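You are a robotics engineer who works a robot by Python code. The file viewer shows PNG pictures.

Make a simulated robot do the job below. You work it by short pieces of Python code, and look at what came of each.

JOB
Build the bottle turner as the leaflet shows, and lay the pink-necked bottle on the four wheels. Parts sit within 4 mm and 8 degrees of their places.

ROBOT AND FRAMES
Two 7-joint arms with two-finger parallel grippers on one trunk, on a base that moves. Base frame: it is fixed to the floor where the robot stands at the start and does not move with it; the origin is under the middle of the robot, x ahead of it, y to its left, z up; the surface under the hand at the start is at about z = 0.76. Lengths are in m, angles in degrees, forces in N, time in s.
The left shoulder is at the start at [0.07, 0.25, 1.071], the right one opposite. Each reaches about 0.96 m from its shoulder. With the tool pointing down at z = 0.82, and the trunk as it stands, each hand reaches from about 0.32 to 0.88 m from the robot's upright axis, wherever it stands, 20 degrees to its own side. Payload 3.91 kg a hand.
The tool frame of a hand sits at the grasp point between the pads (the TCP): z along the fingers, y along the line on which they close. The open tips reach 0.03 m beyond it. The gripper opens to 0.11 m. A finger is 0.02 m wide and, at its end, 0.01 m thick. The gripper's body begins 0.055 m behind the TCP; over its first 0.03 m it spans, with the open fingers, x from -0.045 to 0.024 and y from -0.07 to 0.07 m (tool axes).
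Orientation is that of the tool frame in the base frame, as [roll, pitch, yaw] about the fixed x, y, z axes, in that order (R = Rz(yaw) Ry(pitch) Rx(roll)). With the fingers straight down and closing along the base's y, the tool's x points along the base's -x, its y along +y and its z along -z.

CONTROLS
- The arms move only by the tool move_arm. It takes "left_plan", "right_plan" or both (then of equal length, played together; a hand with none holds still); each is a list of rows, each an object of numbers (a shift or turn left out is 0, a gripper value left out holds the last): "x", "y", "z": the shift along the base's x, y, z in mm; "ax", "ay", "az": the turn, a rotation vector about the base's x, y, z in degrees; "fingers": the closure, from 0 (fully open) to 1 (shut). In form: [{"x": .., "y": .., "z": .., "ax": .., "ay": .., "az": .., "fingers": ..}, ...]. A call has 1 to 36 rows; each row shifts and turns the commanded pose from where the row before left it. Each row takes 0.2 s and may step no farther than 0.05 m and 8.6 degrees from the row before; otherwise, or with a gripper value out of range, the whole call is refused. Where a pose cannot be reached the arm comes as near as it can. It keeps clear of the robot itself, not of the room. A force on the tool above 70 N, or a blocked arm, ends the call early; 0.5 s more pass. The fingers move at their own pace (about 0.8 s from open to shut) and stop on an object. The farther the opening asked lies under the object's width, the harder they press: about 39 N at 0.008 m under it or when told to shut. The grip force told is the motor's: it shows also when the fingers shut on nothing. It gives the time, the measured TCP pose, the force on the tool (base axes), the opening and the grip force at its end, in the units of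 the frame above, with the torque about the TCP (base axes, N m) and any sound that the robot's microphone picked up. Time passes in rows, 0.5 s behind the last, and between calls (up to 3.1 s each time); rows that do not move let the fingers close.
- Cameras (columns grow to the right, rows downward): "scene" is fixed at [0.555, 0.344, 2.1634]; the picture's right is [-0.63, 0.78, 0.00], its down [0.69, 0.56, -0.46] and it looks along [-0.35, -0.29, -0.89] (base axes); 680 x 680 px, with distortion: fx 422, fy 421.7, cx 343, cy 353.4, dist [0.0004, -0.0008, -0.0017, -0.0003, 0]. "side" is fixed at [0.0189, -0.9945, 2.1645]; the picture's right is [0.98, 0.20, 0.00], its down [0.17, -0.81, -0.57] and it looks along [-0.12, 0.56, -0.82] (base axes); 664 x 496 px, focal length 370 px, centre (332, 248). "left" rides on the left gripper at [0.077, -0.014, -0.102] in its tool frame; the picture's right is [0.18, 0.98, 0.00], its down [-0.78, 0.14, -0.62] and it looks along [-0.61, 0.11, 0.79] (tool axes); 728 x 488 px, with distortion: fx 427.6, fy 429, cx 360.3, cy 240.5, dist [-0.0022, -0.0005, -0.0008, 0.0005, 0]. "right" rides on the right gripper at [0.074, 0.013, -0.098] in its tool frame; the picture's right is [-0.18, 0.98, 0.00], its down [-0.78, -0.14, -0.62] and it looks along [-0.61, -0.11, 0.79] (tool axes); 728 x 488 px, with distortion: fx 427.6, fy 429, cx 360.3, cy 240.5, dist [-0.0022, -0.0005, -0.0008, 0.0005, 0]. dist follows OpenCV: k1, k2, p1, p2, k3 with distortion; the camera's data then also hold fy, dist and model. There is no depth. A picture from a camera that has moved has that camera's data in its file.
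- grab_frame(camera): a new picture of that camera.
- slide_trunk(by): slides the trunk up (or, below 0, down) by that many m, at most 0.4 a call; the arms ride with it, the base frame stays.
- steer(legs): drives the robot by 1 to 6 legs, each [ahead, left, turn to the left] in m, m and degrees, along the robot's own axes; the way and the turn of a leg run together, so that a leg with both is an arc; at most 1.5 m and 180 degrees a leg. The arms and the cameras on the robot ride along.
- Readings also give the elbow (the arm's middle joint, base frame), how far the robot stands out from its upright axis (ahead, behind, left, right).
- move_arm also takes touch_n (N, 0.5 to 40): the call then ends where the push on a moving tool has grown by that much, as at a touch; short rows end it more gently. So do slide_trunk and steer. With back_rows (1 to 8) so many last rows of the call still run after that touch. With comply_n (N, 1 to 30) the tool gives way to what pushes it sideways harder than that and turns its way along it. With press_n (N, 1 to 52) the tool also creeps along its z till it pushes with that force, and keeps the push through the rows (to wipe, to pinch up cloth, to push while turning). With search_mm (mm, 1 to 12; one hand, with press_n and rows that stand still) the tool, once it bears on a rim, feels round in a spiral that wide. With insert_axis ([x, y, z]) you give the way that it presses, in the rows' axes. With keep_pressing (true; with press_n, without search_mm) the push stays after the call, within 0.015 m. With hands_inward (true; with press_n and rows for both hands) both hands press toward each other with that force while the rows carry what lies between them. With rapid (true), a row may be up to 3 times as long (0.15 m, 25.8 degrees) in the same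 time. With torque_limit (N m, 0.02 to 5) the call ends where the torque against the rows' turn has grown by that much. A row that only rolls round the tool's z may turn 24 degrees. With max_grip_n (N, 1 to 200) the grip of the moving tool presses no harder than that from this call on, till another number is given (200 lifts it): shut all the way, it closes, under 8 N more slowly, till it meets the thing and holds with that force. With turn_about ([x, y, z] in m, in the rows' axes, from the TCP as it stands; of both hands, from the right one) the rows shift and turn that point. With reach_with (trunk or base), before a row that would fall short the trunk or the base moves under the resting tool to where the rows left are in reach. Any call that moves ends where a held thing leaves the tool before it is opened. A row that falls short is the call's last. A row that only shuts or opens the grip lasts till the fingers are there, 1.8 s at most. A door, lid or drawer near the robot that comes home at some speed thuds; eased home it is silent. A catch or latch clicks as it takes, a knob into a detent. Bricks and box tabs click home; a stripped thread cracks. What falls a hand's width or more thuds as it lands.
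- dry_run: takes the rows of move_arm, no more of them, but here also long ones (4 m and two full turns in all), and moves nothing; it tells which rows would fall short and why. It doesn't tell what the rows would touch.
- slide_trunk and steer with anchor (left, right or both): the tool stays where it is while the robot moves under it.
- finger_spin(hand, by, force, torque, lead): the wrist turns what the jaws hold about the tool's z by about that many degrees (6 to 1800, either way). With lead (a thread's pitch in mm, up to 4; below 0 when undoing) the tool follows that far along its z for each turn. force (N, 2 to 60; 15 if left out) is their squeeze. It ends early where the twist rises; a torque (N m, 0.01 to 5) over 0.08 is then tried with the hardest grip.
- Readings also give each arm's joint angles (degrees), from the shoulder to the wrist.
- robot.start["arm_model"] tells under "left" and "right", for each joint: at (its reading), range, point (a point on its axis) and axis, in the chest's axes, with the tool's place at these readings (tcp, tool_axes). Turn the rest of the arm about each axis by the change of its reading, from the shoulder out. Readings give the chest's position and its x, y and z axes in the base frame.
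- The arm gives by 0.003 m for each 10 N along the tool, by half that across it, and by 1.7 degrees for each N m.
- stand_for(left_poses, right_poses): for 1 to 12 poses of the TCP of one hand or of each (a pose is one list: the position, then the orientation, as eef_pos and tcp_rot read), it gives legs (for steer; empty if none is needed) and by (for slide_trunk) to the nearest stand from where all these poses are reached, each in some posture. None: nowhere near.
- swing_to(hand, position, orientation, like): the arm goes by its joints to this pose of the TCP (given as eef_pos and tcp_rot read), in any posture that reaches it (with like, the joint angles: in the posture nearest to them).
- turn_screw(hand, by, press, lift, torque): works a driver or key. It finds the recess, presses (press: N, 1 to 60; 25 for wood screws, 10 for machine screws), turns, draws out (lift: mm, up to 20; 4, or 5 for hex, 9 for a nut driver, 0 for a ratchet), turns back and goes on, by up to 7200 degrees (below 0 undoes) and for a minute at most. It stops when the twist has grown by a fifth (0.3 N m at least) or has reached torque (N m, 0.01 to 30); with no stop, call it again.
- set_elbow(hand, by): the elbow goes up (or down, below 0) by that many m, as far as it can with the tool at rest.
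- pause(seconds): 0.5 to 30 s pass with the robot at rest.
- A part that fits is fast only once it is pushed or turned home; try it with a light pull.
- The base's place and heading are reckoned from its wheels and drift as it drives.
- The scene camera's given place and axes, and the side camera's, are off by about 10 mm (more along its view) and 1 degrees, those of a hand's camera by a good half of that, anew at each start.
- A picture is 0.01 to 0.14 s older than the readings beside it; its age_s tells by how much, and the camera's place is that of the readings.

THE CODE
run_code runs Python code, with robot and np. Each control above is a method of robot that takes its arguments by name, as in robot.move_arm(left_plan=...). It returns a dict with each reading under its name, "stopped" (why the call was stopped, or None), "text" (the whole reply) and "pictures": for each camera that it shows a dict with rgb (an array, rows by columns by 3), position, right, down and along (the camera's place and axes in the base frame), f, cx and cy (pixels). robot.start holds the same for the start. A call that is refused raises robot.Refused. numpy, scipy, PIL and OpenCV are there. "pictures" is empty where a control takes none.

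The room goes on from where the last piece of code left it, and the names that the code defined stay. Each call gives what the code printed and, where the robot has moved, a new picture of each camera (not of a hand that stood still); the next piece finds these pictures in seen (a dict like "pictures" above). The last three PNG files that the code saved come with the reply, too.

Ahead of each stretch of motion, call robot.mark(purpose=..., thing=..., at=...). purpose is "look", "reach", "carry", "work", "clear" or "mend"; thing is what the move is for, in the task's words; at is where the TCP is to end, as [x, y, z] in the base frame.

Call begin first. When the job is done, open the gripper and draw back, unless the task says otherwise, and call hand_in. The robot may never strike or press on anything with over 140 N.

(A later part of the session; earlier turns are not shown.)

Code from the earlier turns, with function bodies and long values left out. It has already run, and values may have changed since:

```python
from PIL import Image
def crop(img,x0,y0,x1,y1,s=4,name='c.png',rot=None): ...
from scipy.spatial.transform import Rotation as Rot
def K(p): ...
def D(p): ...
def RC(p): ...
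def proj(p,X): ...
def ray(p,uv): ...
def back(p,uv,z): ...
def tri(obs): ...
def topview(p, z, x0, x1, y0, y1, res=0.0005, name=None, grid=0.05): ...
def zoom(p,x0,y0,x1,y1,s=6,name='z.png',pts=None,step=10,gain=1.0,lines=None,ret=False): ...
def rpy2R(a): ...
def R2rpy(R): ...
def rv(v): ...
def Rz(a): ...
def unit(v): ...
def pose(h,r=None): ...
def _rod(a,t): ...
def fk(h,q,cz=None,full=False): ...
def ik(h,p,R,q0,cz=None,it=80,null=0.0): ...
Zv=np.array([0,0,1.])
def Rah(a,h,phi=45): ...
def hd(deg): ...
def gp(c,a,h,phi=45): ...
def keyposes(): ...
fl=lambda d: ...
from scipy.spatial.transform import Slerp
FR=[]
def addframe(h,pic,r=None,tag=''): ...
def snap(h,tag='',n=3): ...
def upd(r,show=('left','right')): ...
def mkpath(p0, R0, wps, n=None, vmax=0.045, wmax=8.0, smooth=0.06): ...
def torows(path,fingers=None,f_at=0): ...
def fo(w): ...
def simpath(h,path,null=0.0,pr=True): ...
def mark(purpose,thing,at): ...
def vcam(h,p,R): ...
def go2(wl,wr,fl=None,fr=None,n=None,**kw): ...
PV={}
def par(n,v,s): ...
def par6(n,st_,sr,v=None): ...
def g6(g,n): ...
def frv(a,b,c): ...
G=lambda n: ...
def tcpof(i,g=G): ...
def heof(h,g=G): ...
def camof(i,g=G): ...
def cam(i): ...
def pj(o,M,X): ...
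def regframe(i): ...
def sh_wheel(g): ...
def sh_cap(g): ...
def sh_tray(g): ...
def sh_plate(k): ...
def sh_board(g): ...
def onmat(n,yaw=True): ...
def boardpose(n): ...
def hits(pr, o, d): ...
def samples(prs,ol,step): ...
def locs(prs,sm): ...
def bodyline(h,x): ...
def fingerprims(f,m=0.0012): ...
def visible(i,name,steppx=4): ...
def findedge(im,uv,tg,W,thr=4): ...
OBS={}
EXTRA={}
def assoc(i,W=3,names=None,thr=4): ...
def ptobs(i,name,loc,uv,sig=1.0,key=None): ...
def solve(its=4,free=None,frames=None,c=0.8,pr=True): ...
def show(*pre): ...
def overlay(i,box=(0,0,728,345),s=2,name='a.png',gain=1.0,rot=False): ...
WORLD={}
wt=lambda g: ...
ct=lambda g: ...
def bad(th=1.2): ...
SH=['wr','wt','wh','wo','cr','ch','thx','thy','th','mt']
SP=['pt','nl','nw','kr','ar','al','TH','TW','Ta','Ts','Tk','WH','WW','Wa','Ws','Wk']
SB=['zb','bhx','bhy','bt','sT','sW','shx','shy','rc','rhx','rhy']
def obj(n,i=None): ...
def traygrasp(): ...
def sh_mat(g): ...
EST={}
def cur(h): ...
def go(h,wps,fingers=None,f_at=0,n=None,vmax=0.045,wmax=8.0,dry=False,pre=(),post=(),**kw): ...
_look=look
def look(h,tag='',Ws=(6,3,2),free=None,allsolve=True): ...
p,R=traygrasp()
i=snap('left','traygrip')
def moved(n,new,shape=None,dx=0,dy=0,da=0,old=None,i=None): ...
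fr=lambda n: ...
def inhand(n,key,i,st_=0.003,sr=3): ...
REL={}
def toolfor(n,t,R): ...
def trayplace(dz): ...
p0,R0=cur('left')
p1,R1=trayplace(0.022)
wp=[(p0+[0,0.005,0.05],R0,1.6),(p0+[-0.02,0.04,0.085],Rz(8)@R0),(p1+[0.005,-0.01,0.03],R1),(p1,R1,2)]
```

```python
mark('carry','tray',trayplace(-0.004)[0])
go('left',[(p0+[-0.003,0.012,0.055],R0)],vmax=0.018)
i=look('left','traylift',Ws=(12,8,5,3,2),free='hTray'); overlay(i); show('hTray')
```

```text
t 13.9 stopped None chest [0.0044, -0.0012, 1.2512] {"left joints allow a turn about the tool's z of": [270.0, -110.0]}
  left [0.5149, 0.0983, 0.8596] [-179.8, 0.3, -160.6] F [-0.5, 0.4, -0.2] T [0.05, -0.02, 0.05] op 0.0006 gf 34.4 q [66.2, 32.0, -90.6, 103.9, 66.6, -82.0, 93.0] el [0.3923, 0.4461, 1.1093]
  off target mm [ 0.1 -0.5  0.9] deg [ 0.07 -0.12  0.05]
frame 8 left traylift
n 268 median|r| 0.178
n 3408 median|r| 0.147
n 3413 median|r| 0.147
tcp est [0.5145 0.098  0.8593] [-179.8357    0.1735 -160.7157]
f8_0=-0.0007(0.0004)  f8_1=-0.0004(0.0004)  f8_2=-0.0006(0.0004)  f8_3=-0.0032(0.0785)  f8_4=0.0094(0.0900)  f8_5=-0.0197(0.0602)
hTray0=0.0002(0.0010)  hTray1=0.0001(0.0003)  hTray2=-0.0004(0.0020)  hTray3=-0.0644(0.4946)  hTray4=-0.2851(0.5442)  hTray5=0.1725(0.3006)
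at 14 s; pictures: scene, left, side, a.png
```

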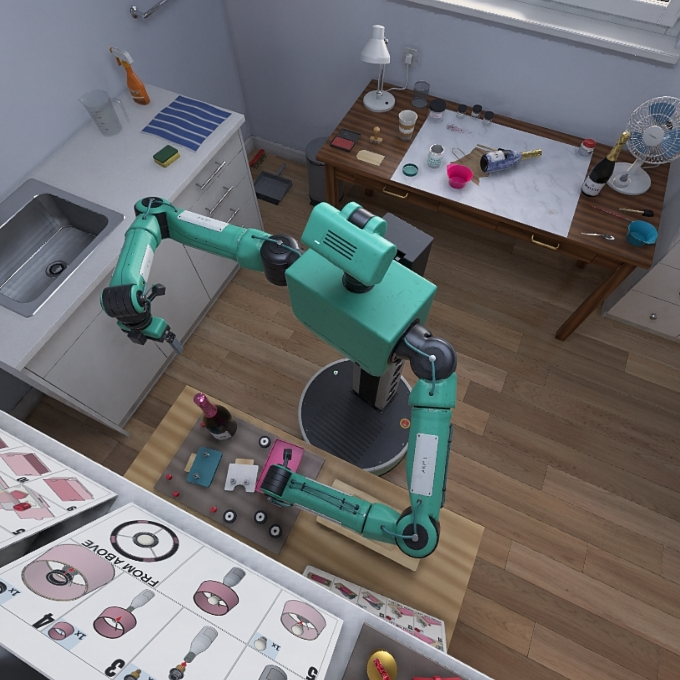

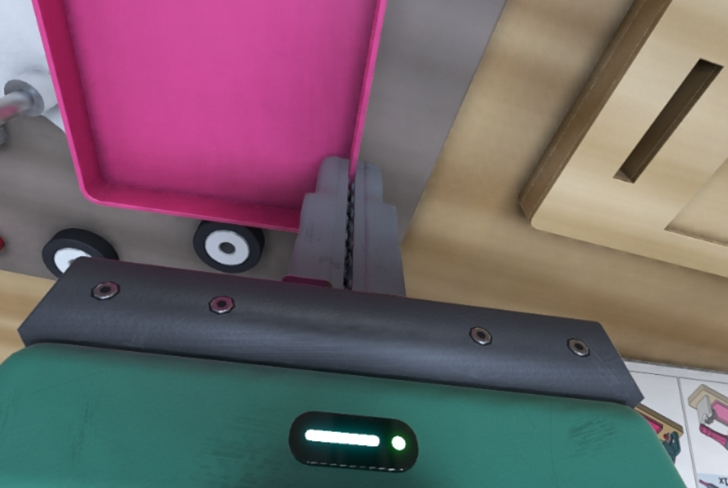

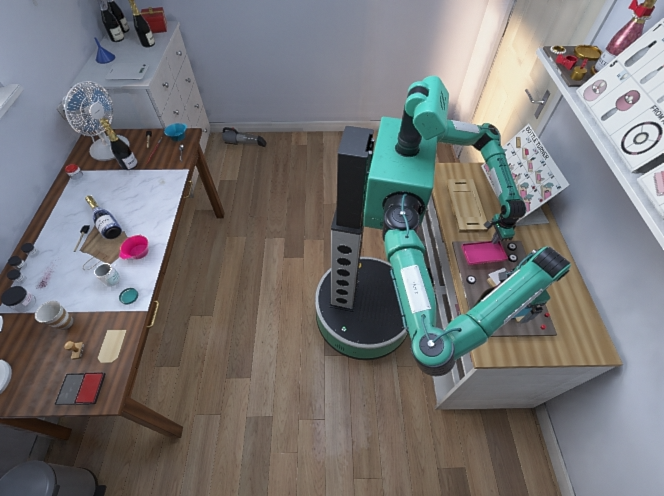

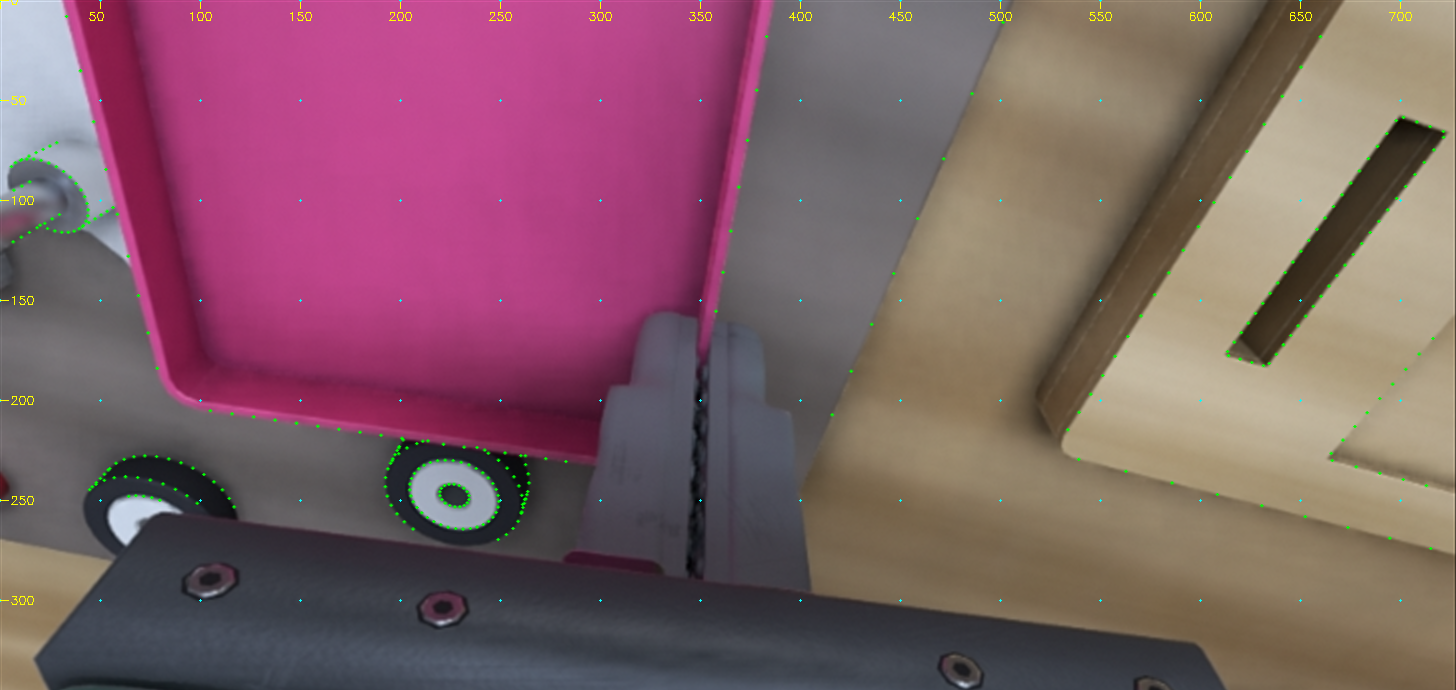

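```python
def inhand(n,key,i,st_=0.001,sr=1.5):
    pl0=FR[i]['objs'][n][1]; par6(key,st_,sr); c0=np.array([-0.005,0,0.028])
    def rel(g):
        t,R=pl0(g,i); p,Q=tcpof(i,g); dt,dR=g6(g,key); return c0+dR@(Q.T@(t-p)-c0)+dt,dR@Q.T@R
    def pl(g,k):
        p,Q=tcpof(k,g); t,R=rel(g); return p+Q@t,Q@R
    WORLD[n]=(WORLD[n][0],pl); REL[n]=rel
inhand('tray','hTray',7,0.0005,0.5); FR[8]['objs']['tray']=WORLD['tray']; solve(1)
p0,R0=cur('left'); p1,R1=trayplace(0.02)
go('left',[(p0+[-0.02,0.035,0.015],Rz(8)@R0),(p1+[0.004,-0.008,0.02],R1),(p1,R1,2)],wmax=7)
i=look('left','trayabove',Ws=(12,8,5,3,2)); overlay(i); show('hTray','heleft','B0',SB)
```

```text
n 3413 median|r| 0.15
t 17.4 stopped None chest [0.003, 0.0008, 1.2493] {"left joints allow a turn about the tool's z of": [330.0, -10.0]}
  left [0.3485, 0.4019, 0.8363] [-179.7, 0.3, -76.9] F [0.3, -0.7, -0.2] T [0.05, -0.01, 0.01] op 0.0006 gf 34.6 q [47.2, 82.2, -86.0, 126.4, 59.9, -63.7, 154.5] el [0.1266, 0.644, 1.2005]
  off target mm [ 0.8  2.3 -0.3] deg [ 0.26 -0.07 -0.04]
frame 9 left trayabove
n 63 median|r| 0.183
n 3476 median|r| 0.15
n 3476 median|r| 0.15
tcp est [0.3479 0.4002 0.8353] [-179.7122    0.2126  -76.9133]
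f9_0=-0.0003(0.0007)  f9_1=-0.0005(0.0007)  f9_2=-0.0009(0.0005)  f9_3=-0.0292(0.1177)  f9_4=0.0153(0.1144)  f9_5=0.0136(0.1061)
hTray0=0.0001(0.0003)  hTray1=0.0000(0.0001)  hTray2=-0.0001(0.0003)  hTray3=0.0788(0.2073)  hTray4=-0.1357(0.2650)  hTray5=0.2154(0.1615)
heleft0=0.0070(0.0005)  heleft1=0.0043(0.0003)  heleft2=-0.0117(0.0025)  heleft3=-0.6759(0.0860)  heleft4=0.3297(0.0849)  heleft5=-0.2941(0.0726)
B0x=0.4091(0.0005)  B0y=0.3534(0.0007)  B0yaw=103.2040(0.0882)
zb=0.7790(0.0026)  bhx=0.1648(0.0004)  bhy=0.0699(0.0002)  bt=0.0195(0.0010)  sT=0.1360(0.0003)  sW=-0.1318(0.0004)  shx=0.0062(0.0000)  shy=0.0301(0.0001)  rc=-0.0050(0.0002)  rhx=0.0857(0.0002)  rhy=0.0506(0.0001)
at 17 s; pictures: scene, left, side, a.png
```

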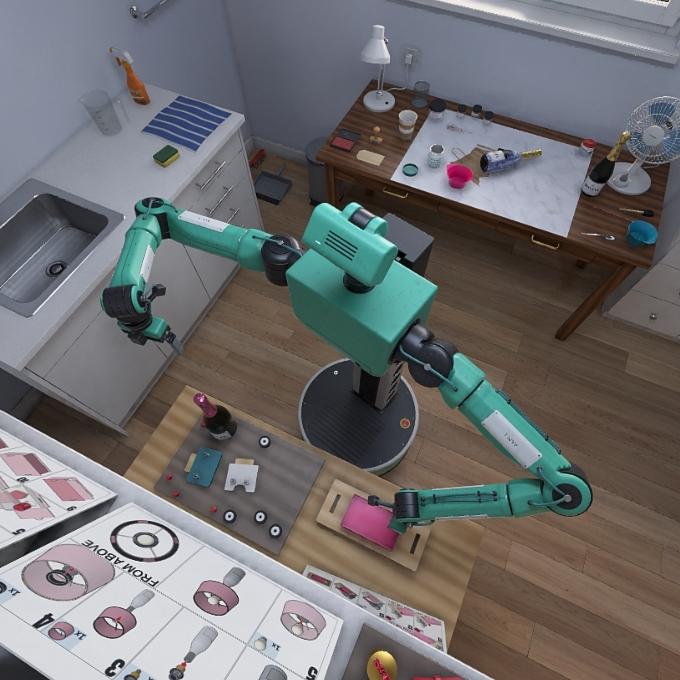

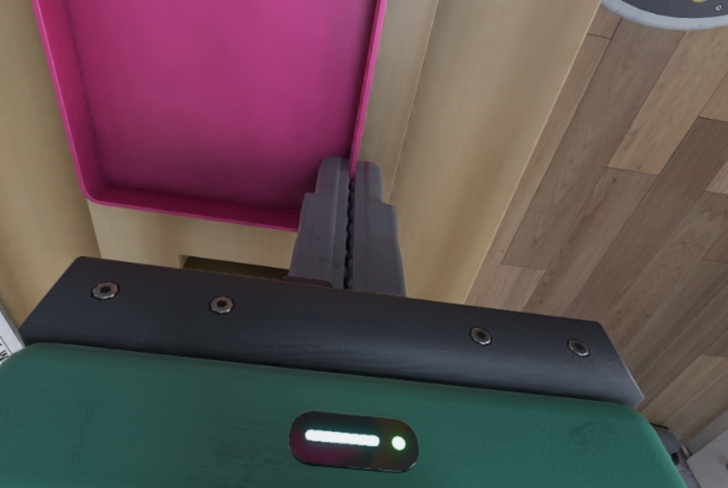

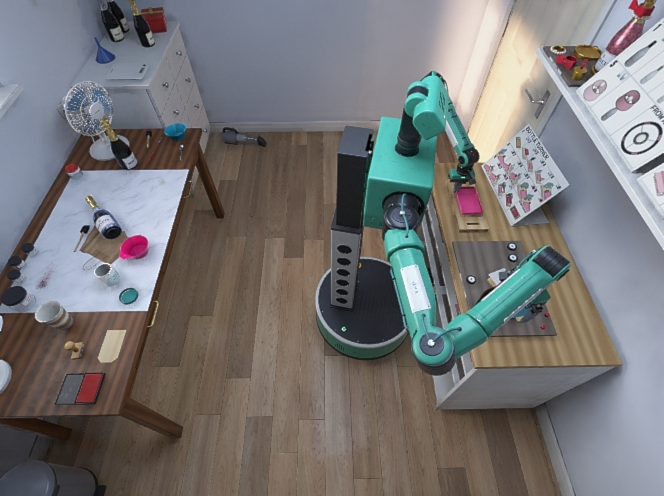

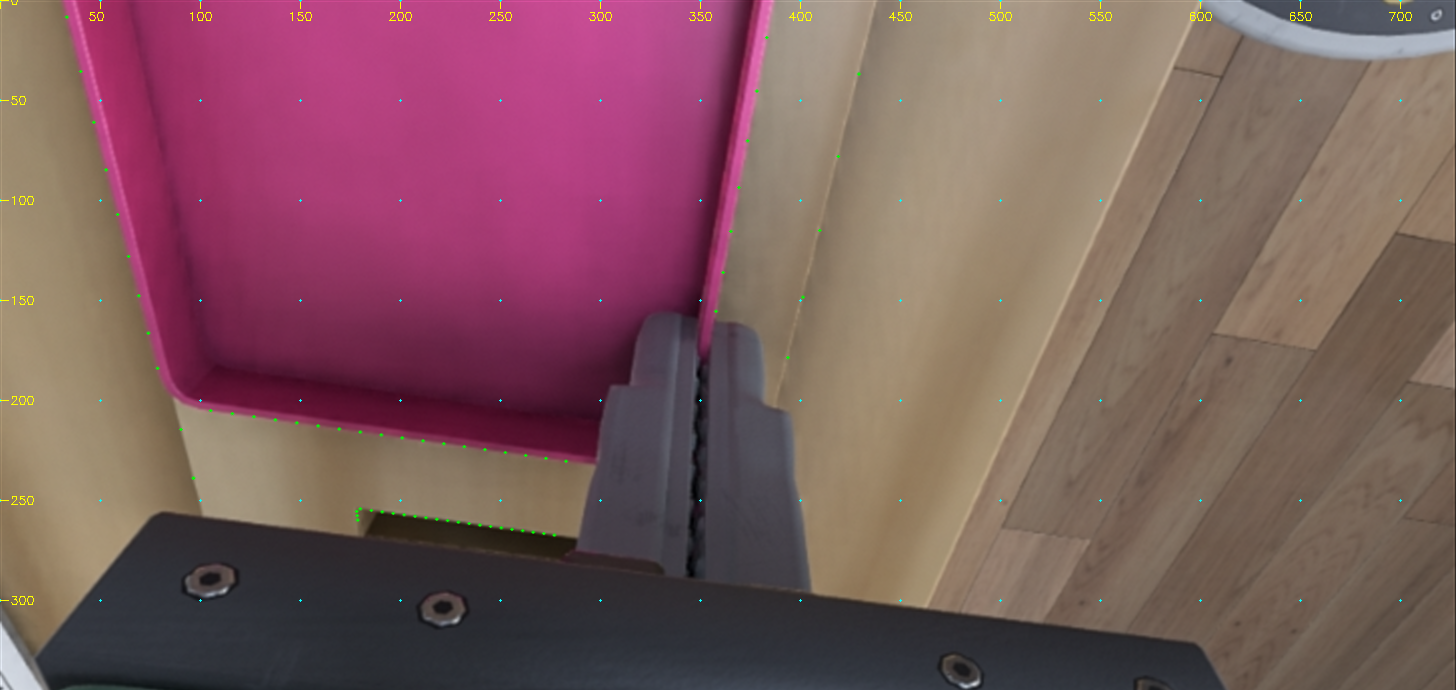

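```python
def relb(n,i):
    t,R=FR[i]['objs'][n][1](G,i); tb,Rb=FR[i]['objs']['board'][1](G,i); return np.round(Rb.T@(t-tb)*1000,2),np.round(Rb.T@R,4)
print(relb('tray',9))
go('left',[trayplace(0.008),trayplace(-0.0075)],vmax=0.005,touch_n=4)
i=look('left','traydown',Ws=(5,3,2),allsolve=False); overlay(i); print(relb('tray',i))
```

```text
(array([-4.69, -0.13, 18.49]), array([[ 1.    ,  0.0007, -0.0034],
       [-0.0007,  1.    ,  0.0025],
       [ 0.0034, -0.0025,  1.    ]]))
t 19.3 stopped stopped in row 7 (left hand): the force on the tool changed by as much as was asked; the commanded pose now lies on the row's line, as far along as the tool got chest [0.0031, 0.0006, 1.2492] {"left joints allow a turn about the tool's z of": [330.0, -20.0], 'stopped in row 7 (left hand)': "the force on the tool changed by as much as was asked; the commanded pose now lies on the row's line, as far along as the tool got"}
  left [0.3483, 0.399, 0.8172] [-179.7, 0.2, -76.9] F [0.4, 0.3, -0.3] T [0.06, 0.07, 0.03] op 0.0006 gf 34.6 q [45.4, 80.5, -86.6, 124.4, 57.9, -62.0, 155.1] el [0.1329, 0.641, 1.19]
  off target mm [ 0.5 -1.   8. ] deg [ 0.21 -0.11 -0.02]
frame 10 left traydown
n 44 median|r| 0.131
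tcp est [0.3478 0.3995 0.816 ] [-179.7474    0.1334  -76.9021]
f10_0=0.0002(0.0003)  f10_1=0.0000(0.0009)  f10_2=-0.0008(0.0003)  f10_3=-0.0100(0.1147)  f10_4=0.0176(0.1165)  f10_5=0.0193(0.1081)
(array([-5.47,  0.07, -0.77]), array([[ 1.    ,  0.0005, -0.002 ],
       [-0.0005,  1.    ,  0.0019],
       [ 0.002 , -0.0019,  1.    ]]))
at 19 s; pictures: scene, left, side, a.png
```

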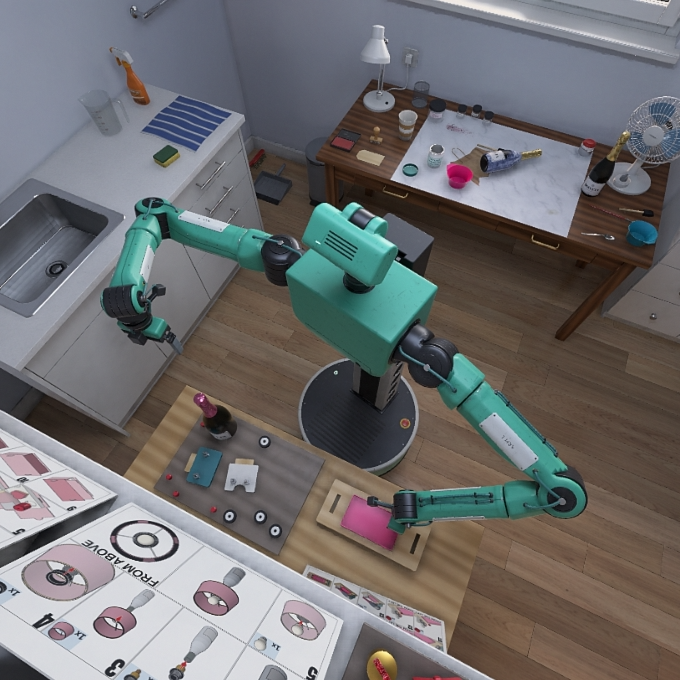

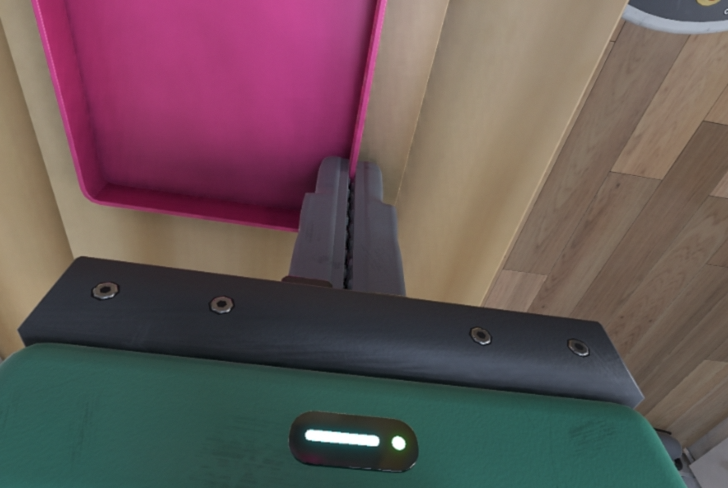

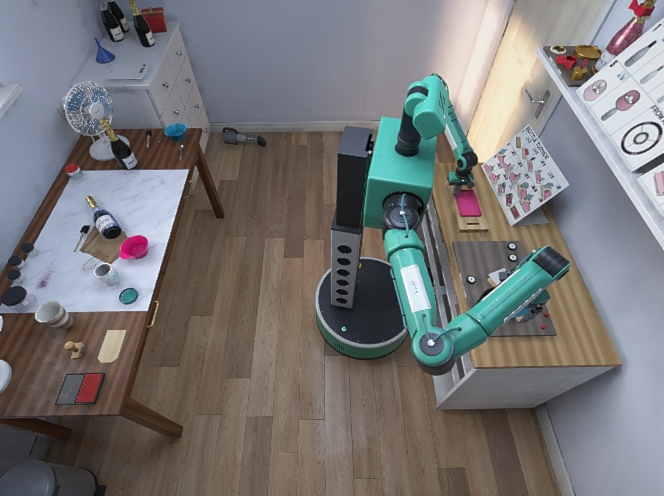

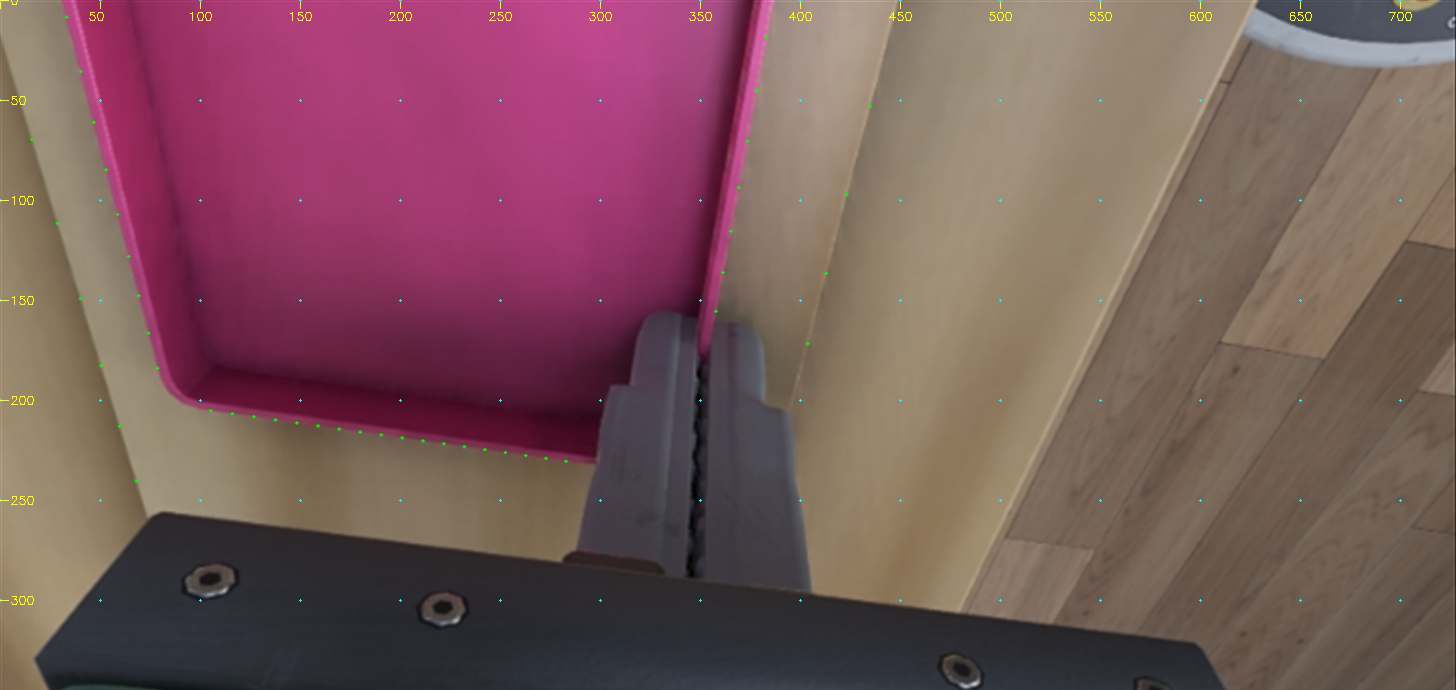

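```python
def rows(h,rs,**kw):
    p,R=cur(h); r=upd(robot.move_arm(**{h+'_plan':rs},**kw),(h,))
    if r['stopped'] is None and not(set(kw)&{'comply_n','press_n','turn_about'}):
        for w in rs: p=p+np.array([w.get(k,0) for k in'xyz'])/1000; R=rv([w.get(k,0) for k in('ax','ay','az')])@R
        EST[h]=(p,R)
    else: EST.pop(h,None)
    return r
r=rows('left',[{'z':-1.3},{},{},{}])
mark('clear','tray',cur('left')[0]+[0,0,0.06])
r=rows('left',[{'fingers':fo(0.022)}])
par6('sTray',0.003,2)
def trayset(g,i):
    t,R=FR[i]['objs']['board'][1](g,i); dt,dR=g6(g,'sTray'); return t+R@(dt+[g('rc'),0,-0.003]),R@dR
WORLD['tray']=(sh_tray,trayset)
i=look('left','trayrel',Ws=(8,5,3,2),free='sTray',allsolve=False); overlay(i); print(relb('tray',i))
```

```text
t 20.1 stopped None chest [0.0026, 0.0006, 1.2493] {'left_mean force': [-1.71, 0.67, 1.83], 'right_mean force': [-0.25, 0.03, -0.08], "left joints allow a turn about the tool's z of": [330.0, -20.0]}
  left [0.3483, 0.3991, 0.8172] [-179.8, 0.3, -77.0] F [-2.4, -0.2, 2.7] T [0.01, 0.13, -0.02] op 0.0006 gf 34.4 q [45.5, 80.4, -86.5, 124.2, 58.1, -62.2, 154.9] el [0.1325, 0.6398, 1.1882]
t 20.7 stopped None chest [0.0031, 0.0004, 1.2493] {'left_mean force': [-0.28, 1.04, 3.48], 'right_mean force': [-0.03, -0.11, -0.09], "left joints allow a turn about the tool's z of": [330.0, -20.0]}
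  left [0.3496, 0.4009, 0.8176] [-179.8, 0.1, -76.9] F [-0.1, -1.1, 4.0] T [-0.08, 0.01, 0.03] op 0.0213 gf 0.1 q [45.5, 80.3, -86.5, 124.1, 58.3, -62.2, 154.7] el [0.1332, 0.6428, 1.1914]
frame 11 left trayrel
n 56 median|r| 0.093
tcp est [0.3488 0.4002 0.8161] [-179.9522    0.0663  -77.0262]
f11_0=-0.0006(0.0002)  f11_1=-0.0003(0.0008)  f11_2=-0.0009(0.0003)  f11_3=-0.0004(0.1135)  f11_4=0.0209(0.1147)  f11_5=-0.0166(0.0973)
(array([-3.06, -0.08, -5.48]), array([[ 1.    , -0.0018, -0.002 ],
       [ 0.0018,  1.    , -0.0034],
       [ 0.002 ,  0.0034,  1.    ]]))
at 21 s; pictures: scene, left, side, a.png
```

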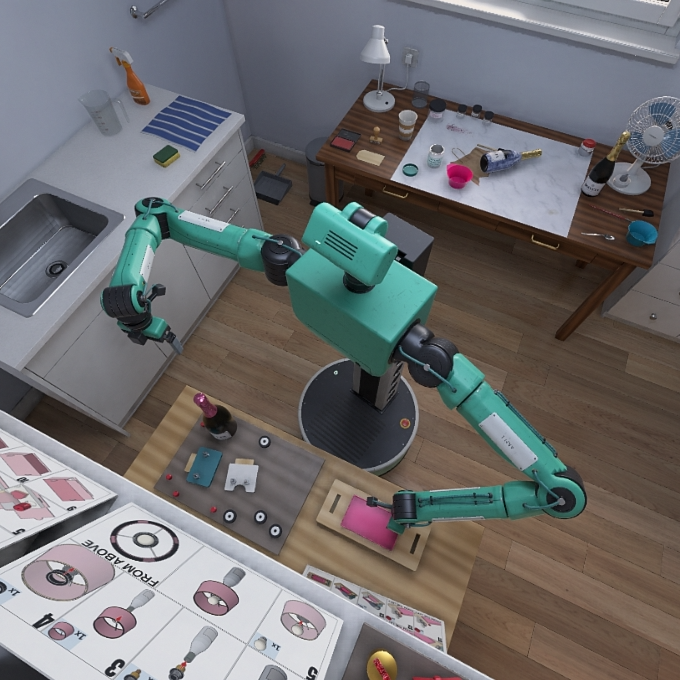

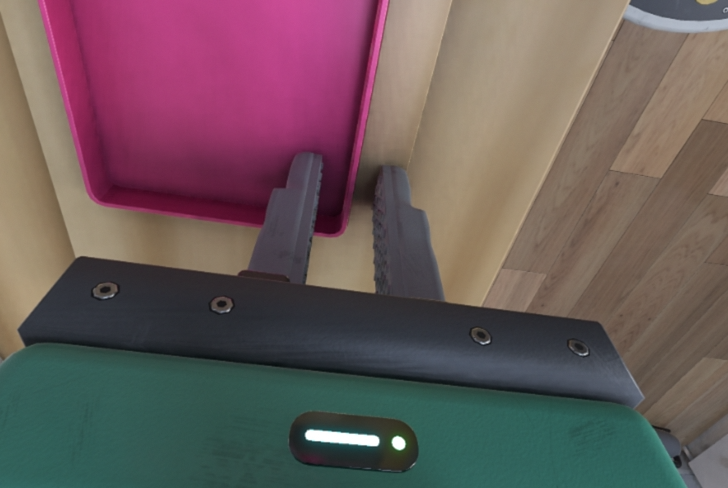

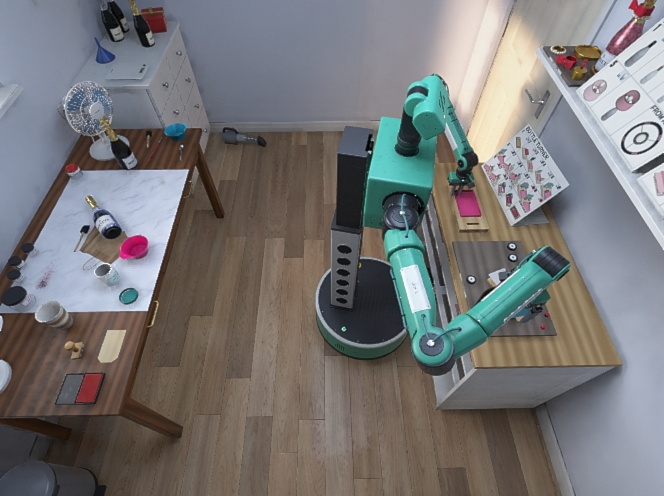

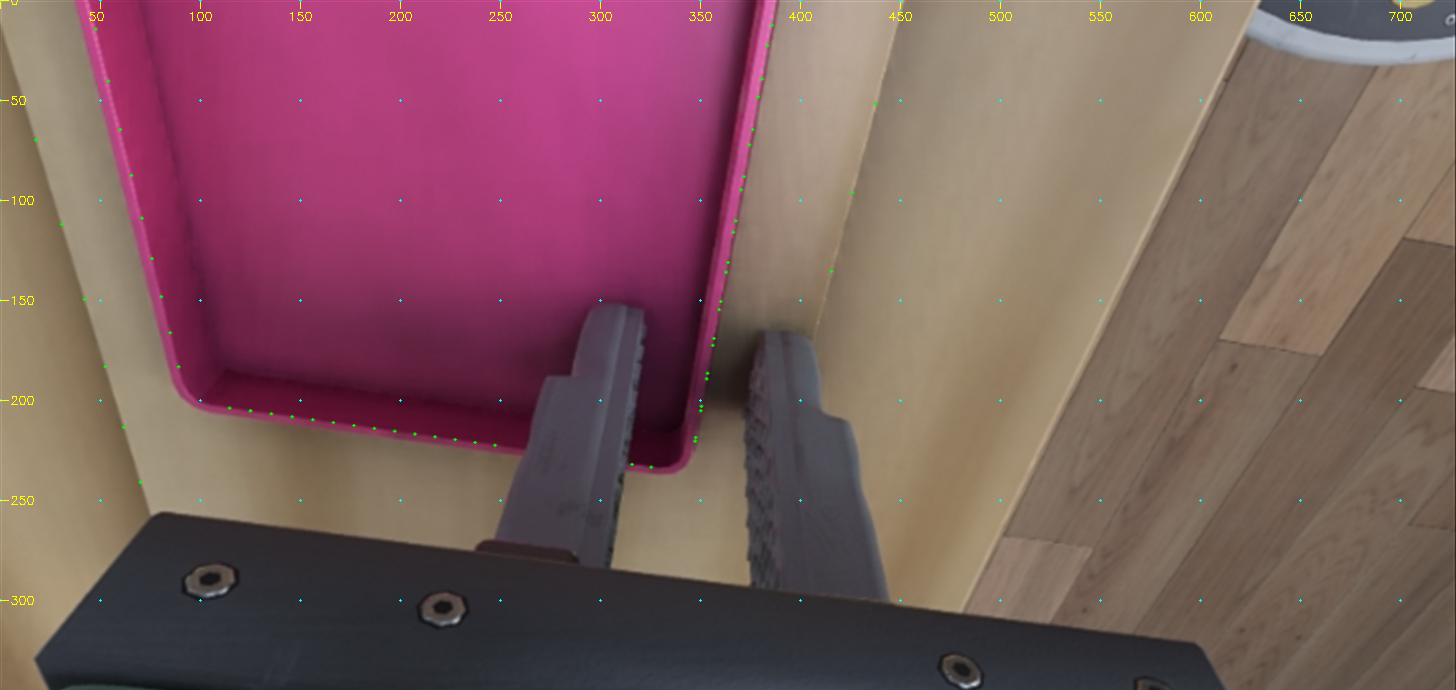

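```python
PV['sTray0']+=0.001; PV['sTray2']+=0.003
for W in(3,2,2):
    assoc(11,W); solve(3,free=lambda n:n.startswith(('f11_','sTray')),frames=[11])
print(relb('tray',11)); show('sTray')
overlay(11)
a=zoom(FR[10],20,120,420,260,3.4,None,step=20,ret=True); b=zoom(FR[11],20,120,420,260,3.4,None,step=20,ret=True)
Image.fromarray(np.vstack([a,b])).save('b.png')
sd=snap('side'); sc=snap('scene')
a=zoom(sd,440,170,500,240,10,None,ret=True); b=zoom(sc,310,475,410,575,7,None,ret=True)
Image.fromarray(np.hstack([a,b])).save('c.png')
```

```text
n 54 median|r| 0.093
n 56 median|r| 0.102
n 56 median|r| 0.105
(array([-3.3 , -0.33, -2.74]), array([[ 1.    , -0.0026, -0.0011],
       [ 0.0026,  1.    , -0.003 ],
       [ 0.0011,  0.003 ,  1.    ]]))
sTray0=0.0017(0.0009)  sTray1=-0.0003(0.0001)  sTray2=0.0003(0.0005)  sTray3=0.1730(0.4345)  sTray4=-0.0647(0.4915)  sTray5=0.1479(0.2260)
at 21 s; pictures: a.png, b.png, c.png
```

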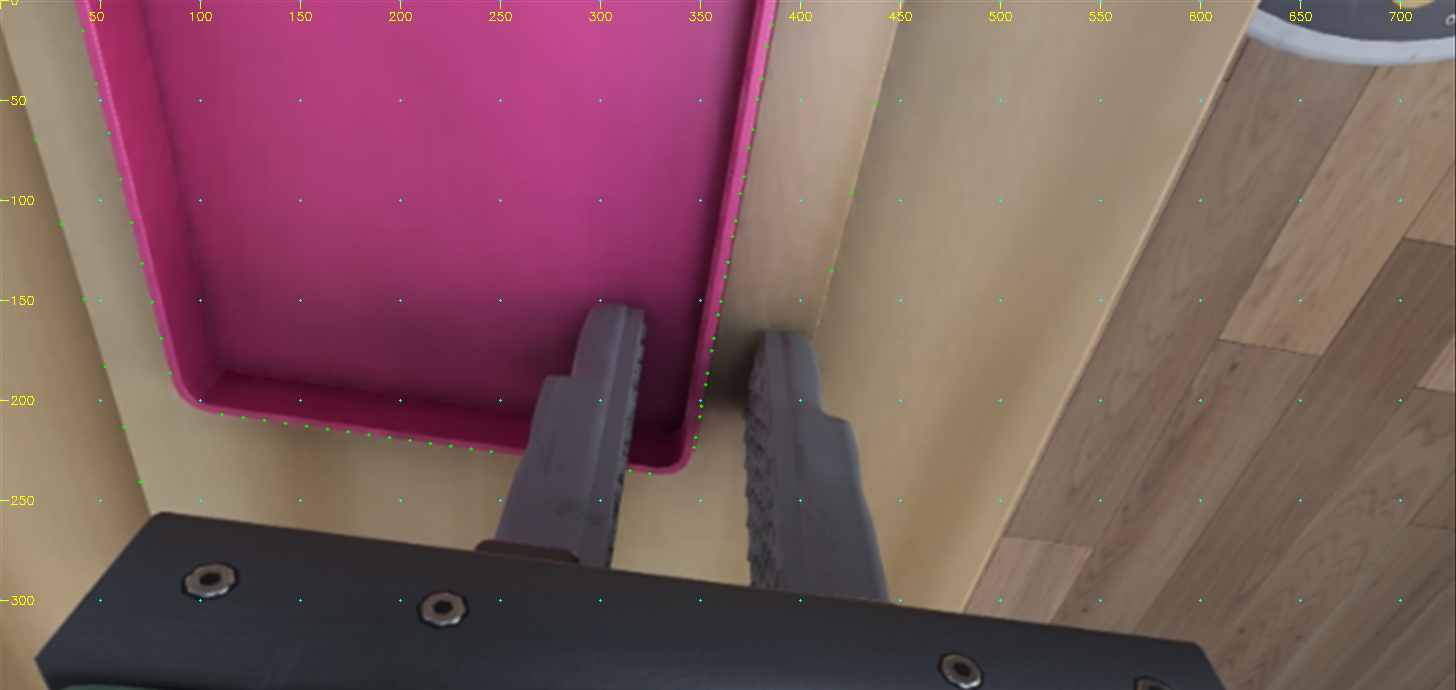

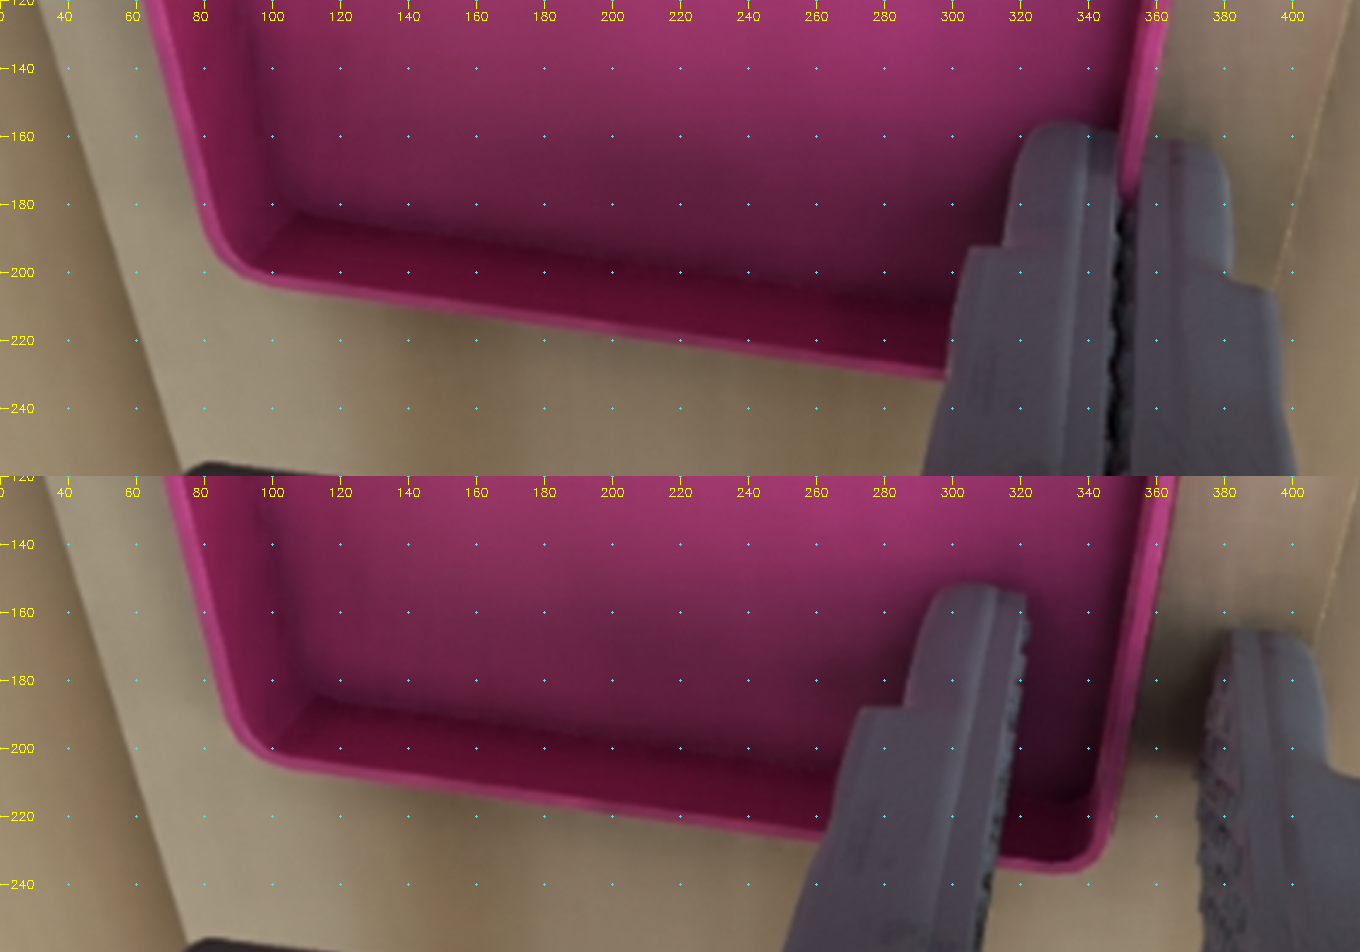

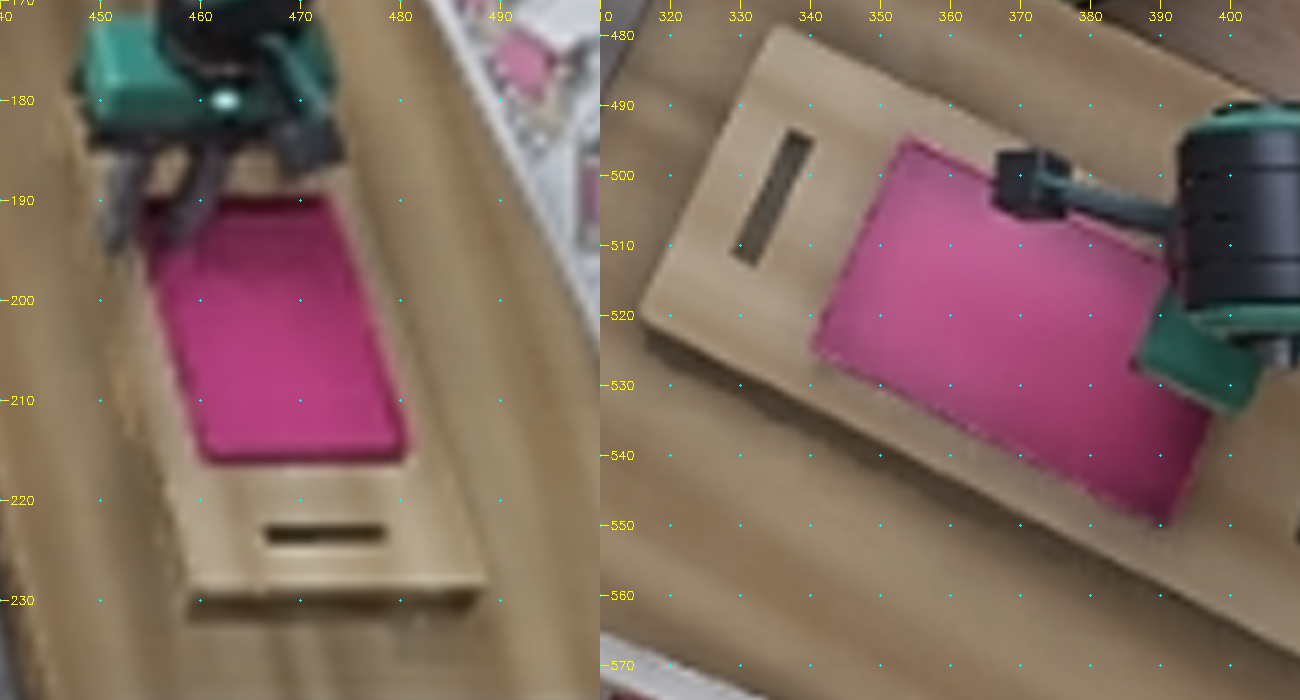

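```python
def CORNER(): return np.array([-G('fw'),0,G('fz')+0.0008])
def gp(c,a,h,phi=45):
    R=Rah(a,h,phi); return np.asarray(c,float)-R@CORNER(),R
def tealgrasp(dz=0):
    t,R=obj('teal'); return gp(t+R@[-G('Ta'),0,G('pt')+0.0015+dz],-Zv,R[:,0])
EST['left']=tcpof(11)
p0,R0=cur('left'); p1,R1=tealgrasp(0.055); print(p1)
def mixR(R0,R1,s): return Slerp([0,1],Rot.from_matrix([R0,R1]))(s).as_matrix()
pm=p0+[0.04,-0.09,0.10]
go('left',[(p0+[0,0,0.03],R0,2),(pm,mixR(R0,R1,0.2)),(p1+[-0.02,0.04,0.035],R1),(p1,R1,2)],dry=True)
```

```text
[ 0.6105 -0.1708  0.8656]
19 rows: every row is in reach
0 [0.349 0.4   0.816] [ 46.  80. -86. 124.  59. -62. 154.] 0.0 [0.13 0.64 1.19]
4 [0.377 0.336 0.896] [ 52.  78. -80. 131.  68. -69. 159.] 0.0 [0.15 0.64 1.19]
8 [0.448 0.181 0.912] [ 47.  55. -68. 125.  64. -72. 172.] 0.0001 [0.25 0.57 1.09]
12 [0.522 0.02  0.906] [ 38.  28. -55. 110.  52. -74. 172.] 0.0 [0.3  0.42 0.97]
16 [ 0.593 -0.135  0.897] [ 42.   9. -58.  88.  46. -59. 172.] 0.0 [0.34 0.29 0.96]
19 [ 0.611 -0.171  0.866] [ 45.   5. -64.  78.  48. -52. 171.] 0.0 [0.36 0.26 0.97]
at 21 s; pictures: scene, side
```

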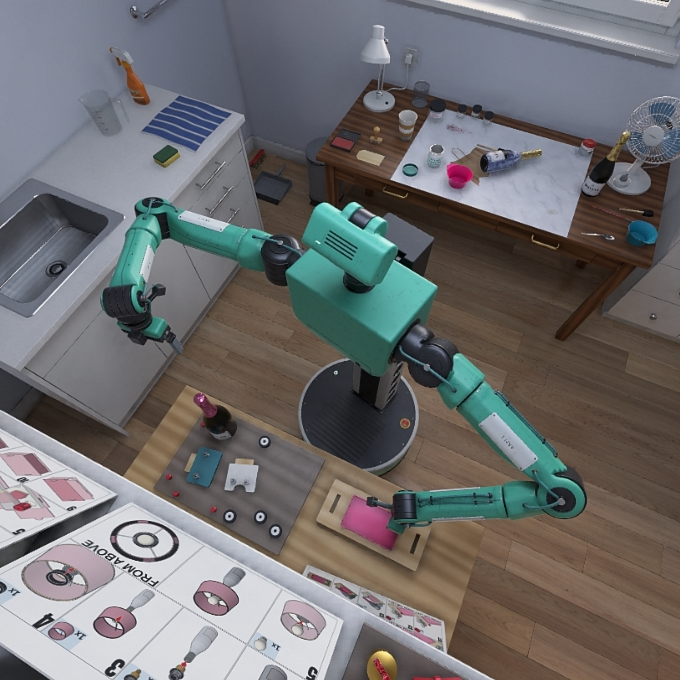

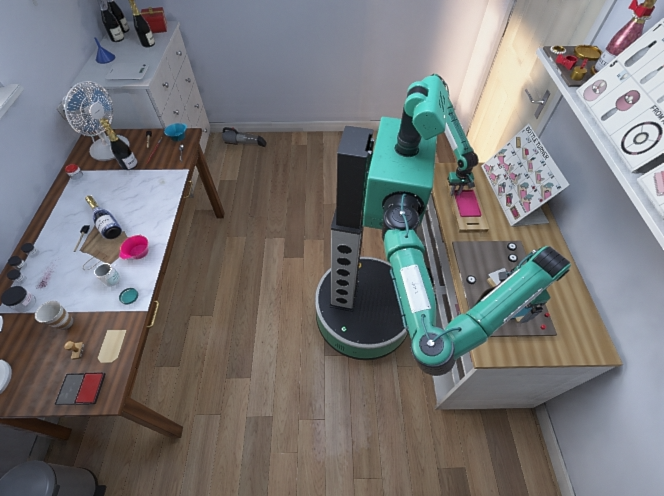

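```python
mark('reach','teal plate',tealgrasp()[0])
Rm=Rz(-13)@mixR(R0,R1,0.4); pm=np.array([0.43,0.245,0.915])
go('left',[(p0+[0,0,0.03],R0,2),(p0+[0.02,-0.04,0.075],mixR(R0,Rm,0.3)),(pm,Rm)],fingers=0.0,f_at=4)
par6('sTray',0.002,2)
for k in(10,11):
    for n in list(FR[k]['objs']): OBS.pop((k,n),None)
i=look('left','pass',Ws=(5,3,2),free='sTray'); overlay(i); print(relb('tray',i)); show('sTray')
```

```text
t 22.8 stopped None chest [0.0043, 0.0, 1.2488] {"left joints allow a turn about the tool's z of": [320.0, -20.0]}
  left [0.4284, 0.2438, 0.9139] [-178.7, -17.8, -86.0] F [-0.1, -0.3, -0.2] T [-0.01, 0.0, 0.01] op 0.11 gf 0.1 q [55.6, 66.7, -77.8, 126.5, 74.7, -65.7, 152.0] el [0.2159, 0.6119, 1.1514]
  off target mm [-1.6 -1.2 -1.1] deg [ 0.16 -0.18  0.21]
frame 12 left pass
n 131 median|r| 0.136
n 3607 median|r| 0.149
n 3607 median|r| 0.149
tcp est [0.4285 0.2452 0.9135] [-178.6862  -17.8309  -86.0734]
f12_0=0.0001(0.0005)  f12_1=0.0007(0.0006)  f12_2=0.0004(0.0005)  f12_3=0.0464(0.1144)  f12_4=-0.0046(0.1131)  f12_5=-0.0175(0.0782)
(array([-4.91, -1.27, -5.32]), array([[ 0.9995,  0.002 , -0.0322],
       [-0.0023,  1.    , -0.0087],
       [ 0.0322,  0.0088,  0.9994]]))
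sTray0=0.0001(0.0020)  sTray1=-0.0013(0.0005)  sTray2=-0.0023(0.0014)  sTray3=0.5000(1.9778)  sTray4=-1.8449(1.3189)  sTray5=-0.1230(0.4614)
at 23 s; pictures: scene, left, side, a.png
```

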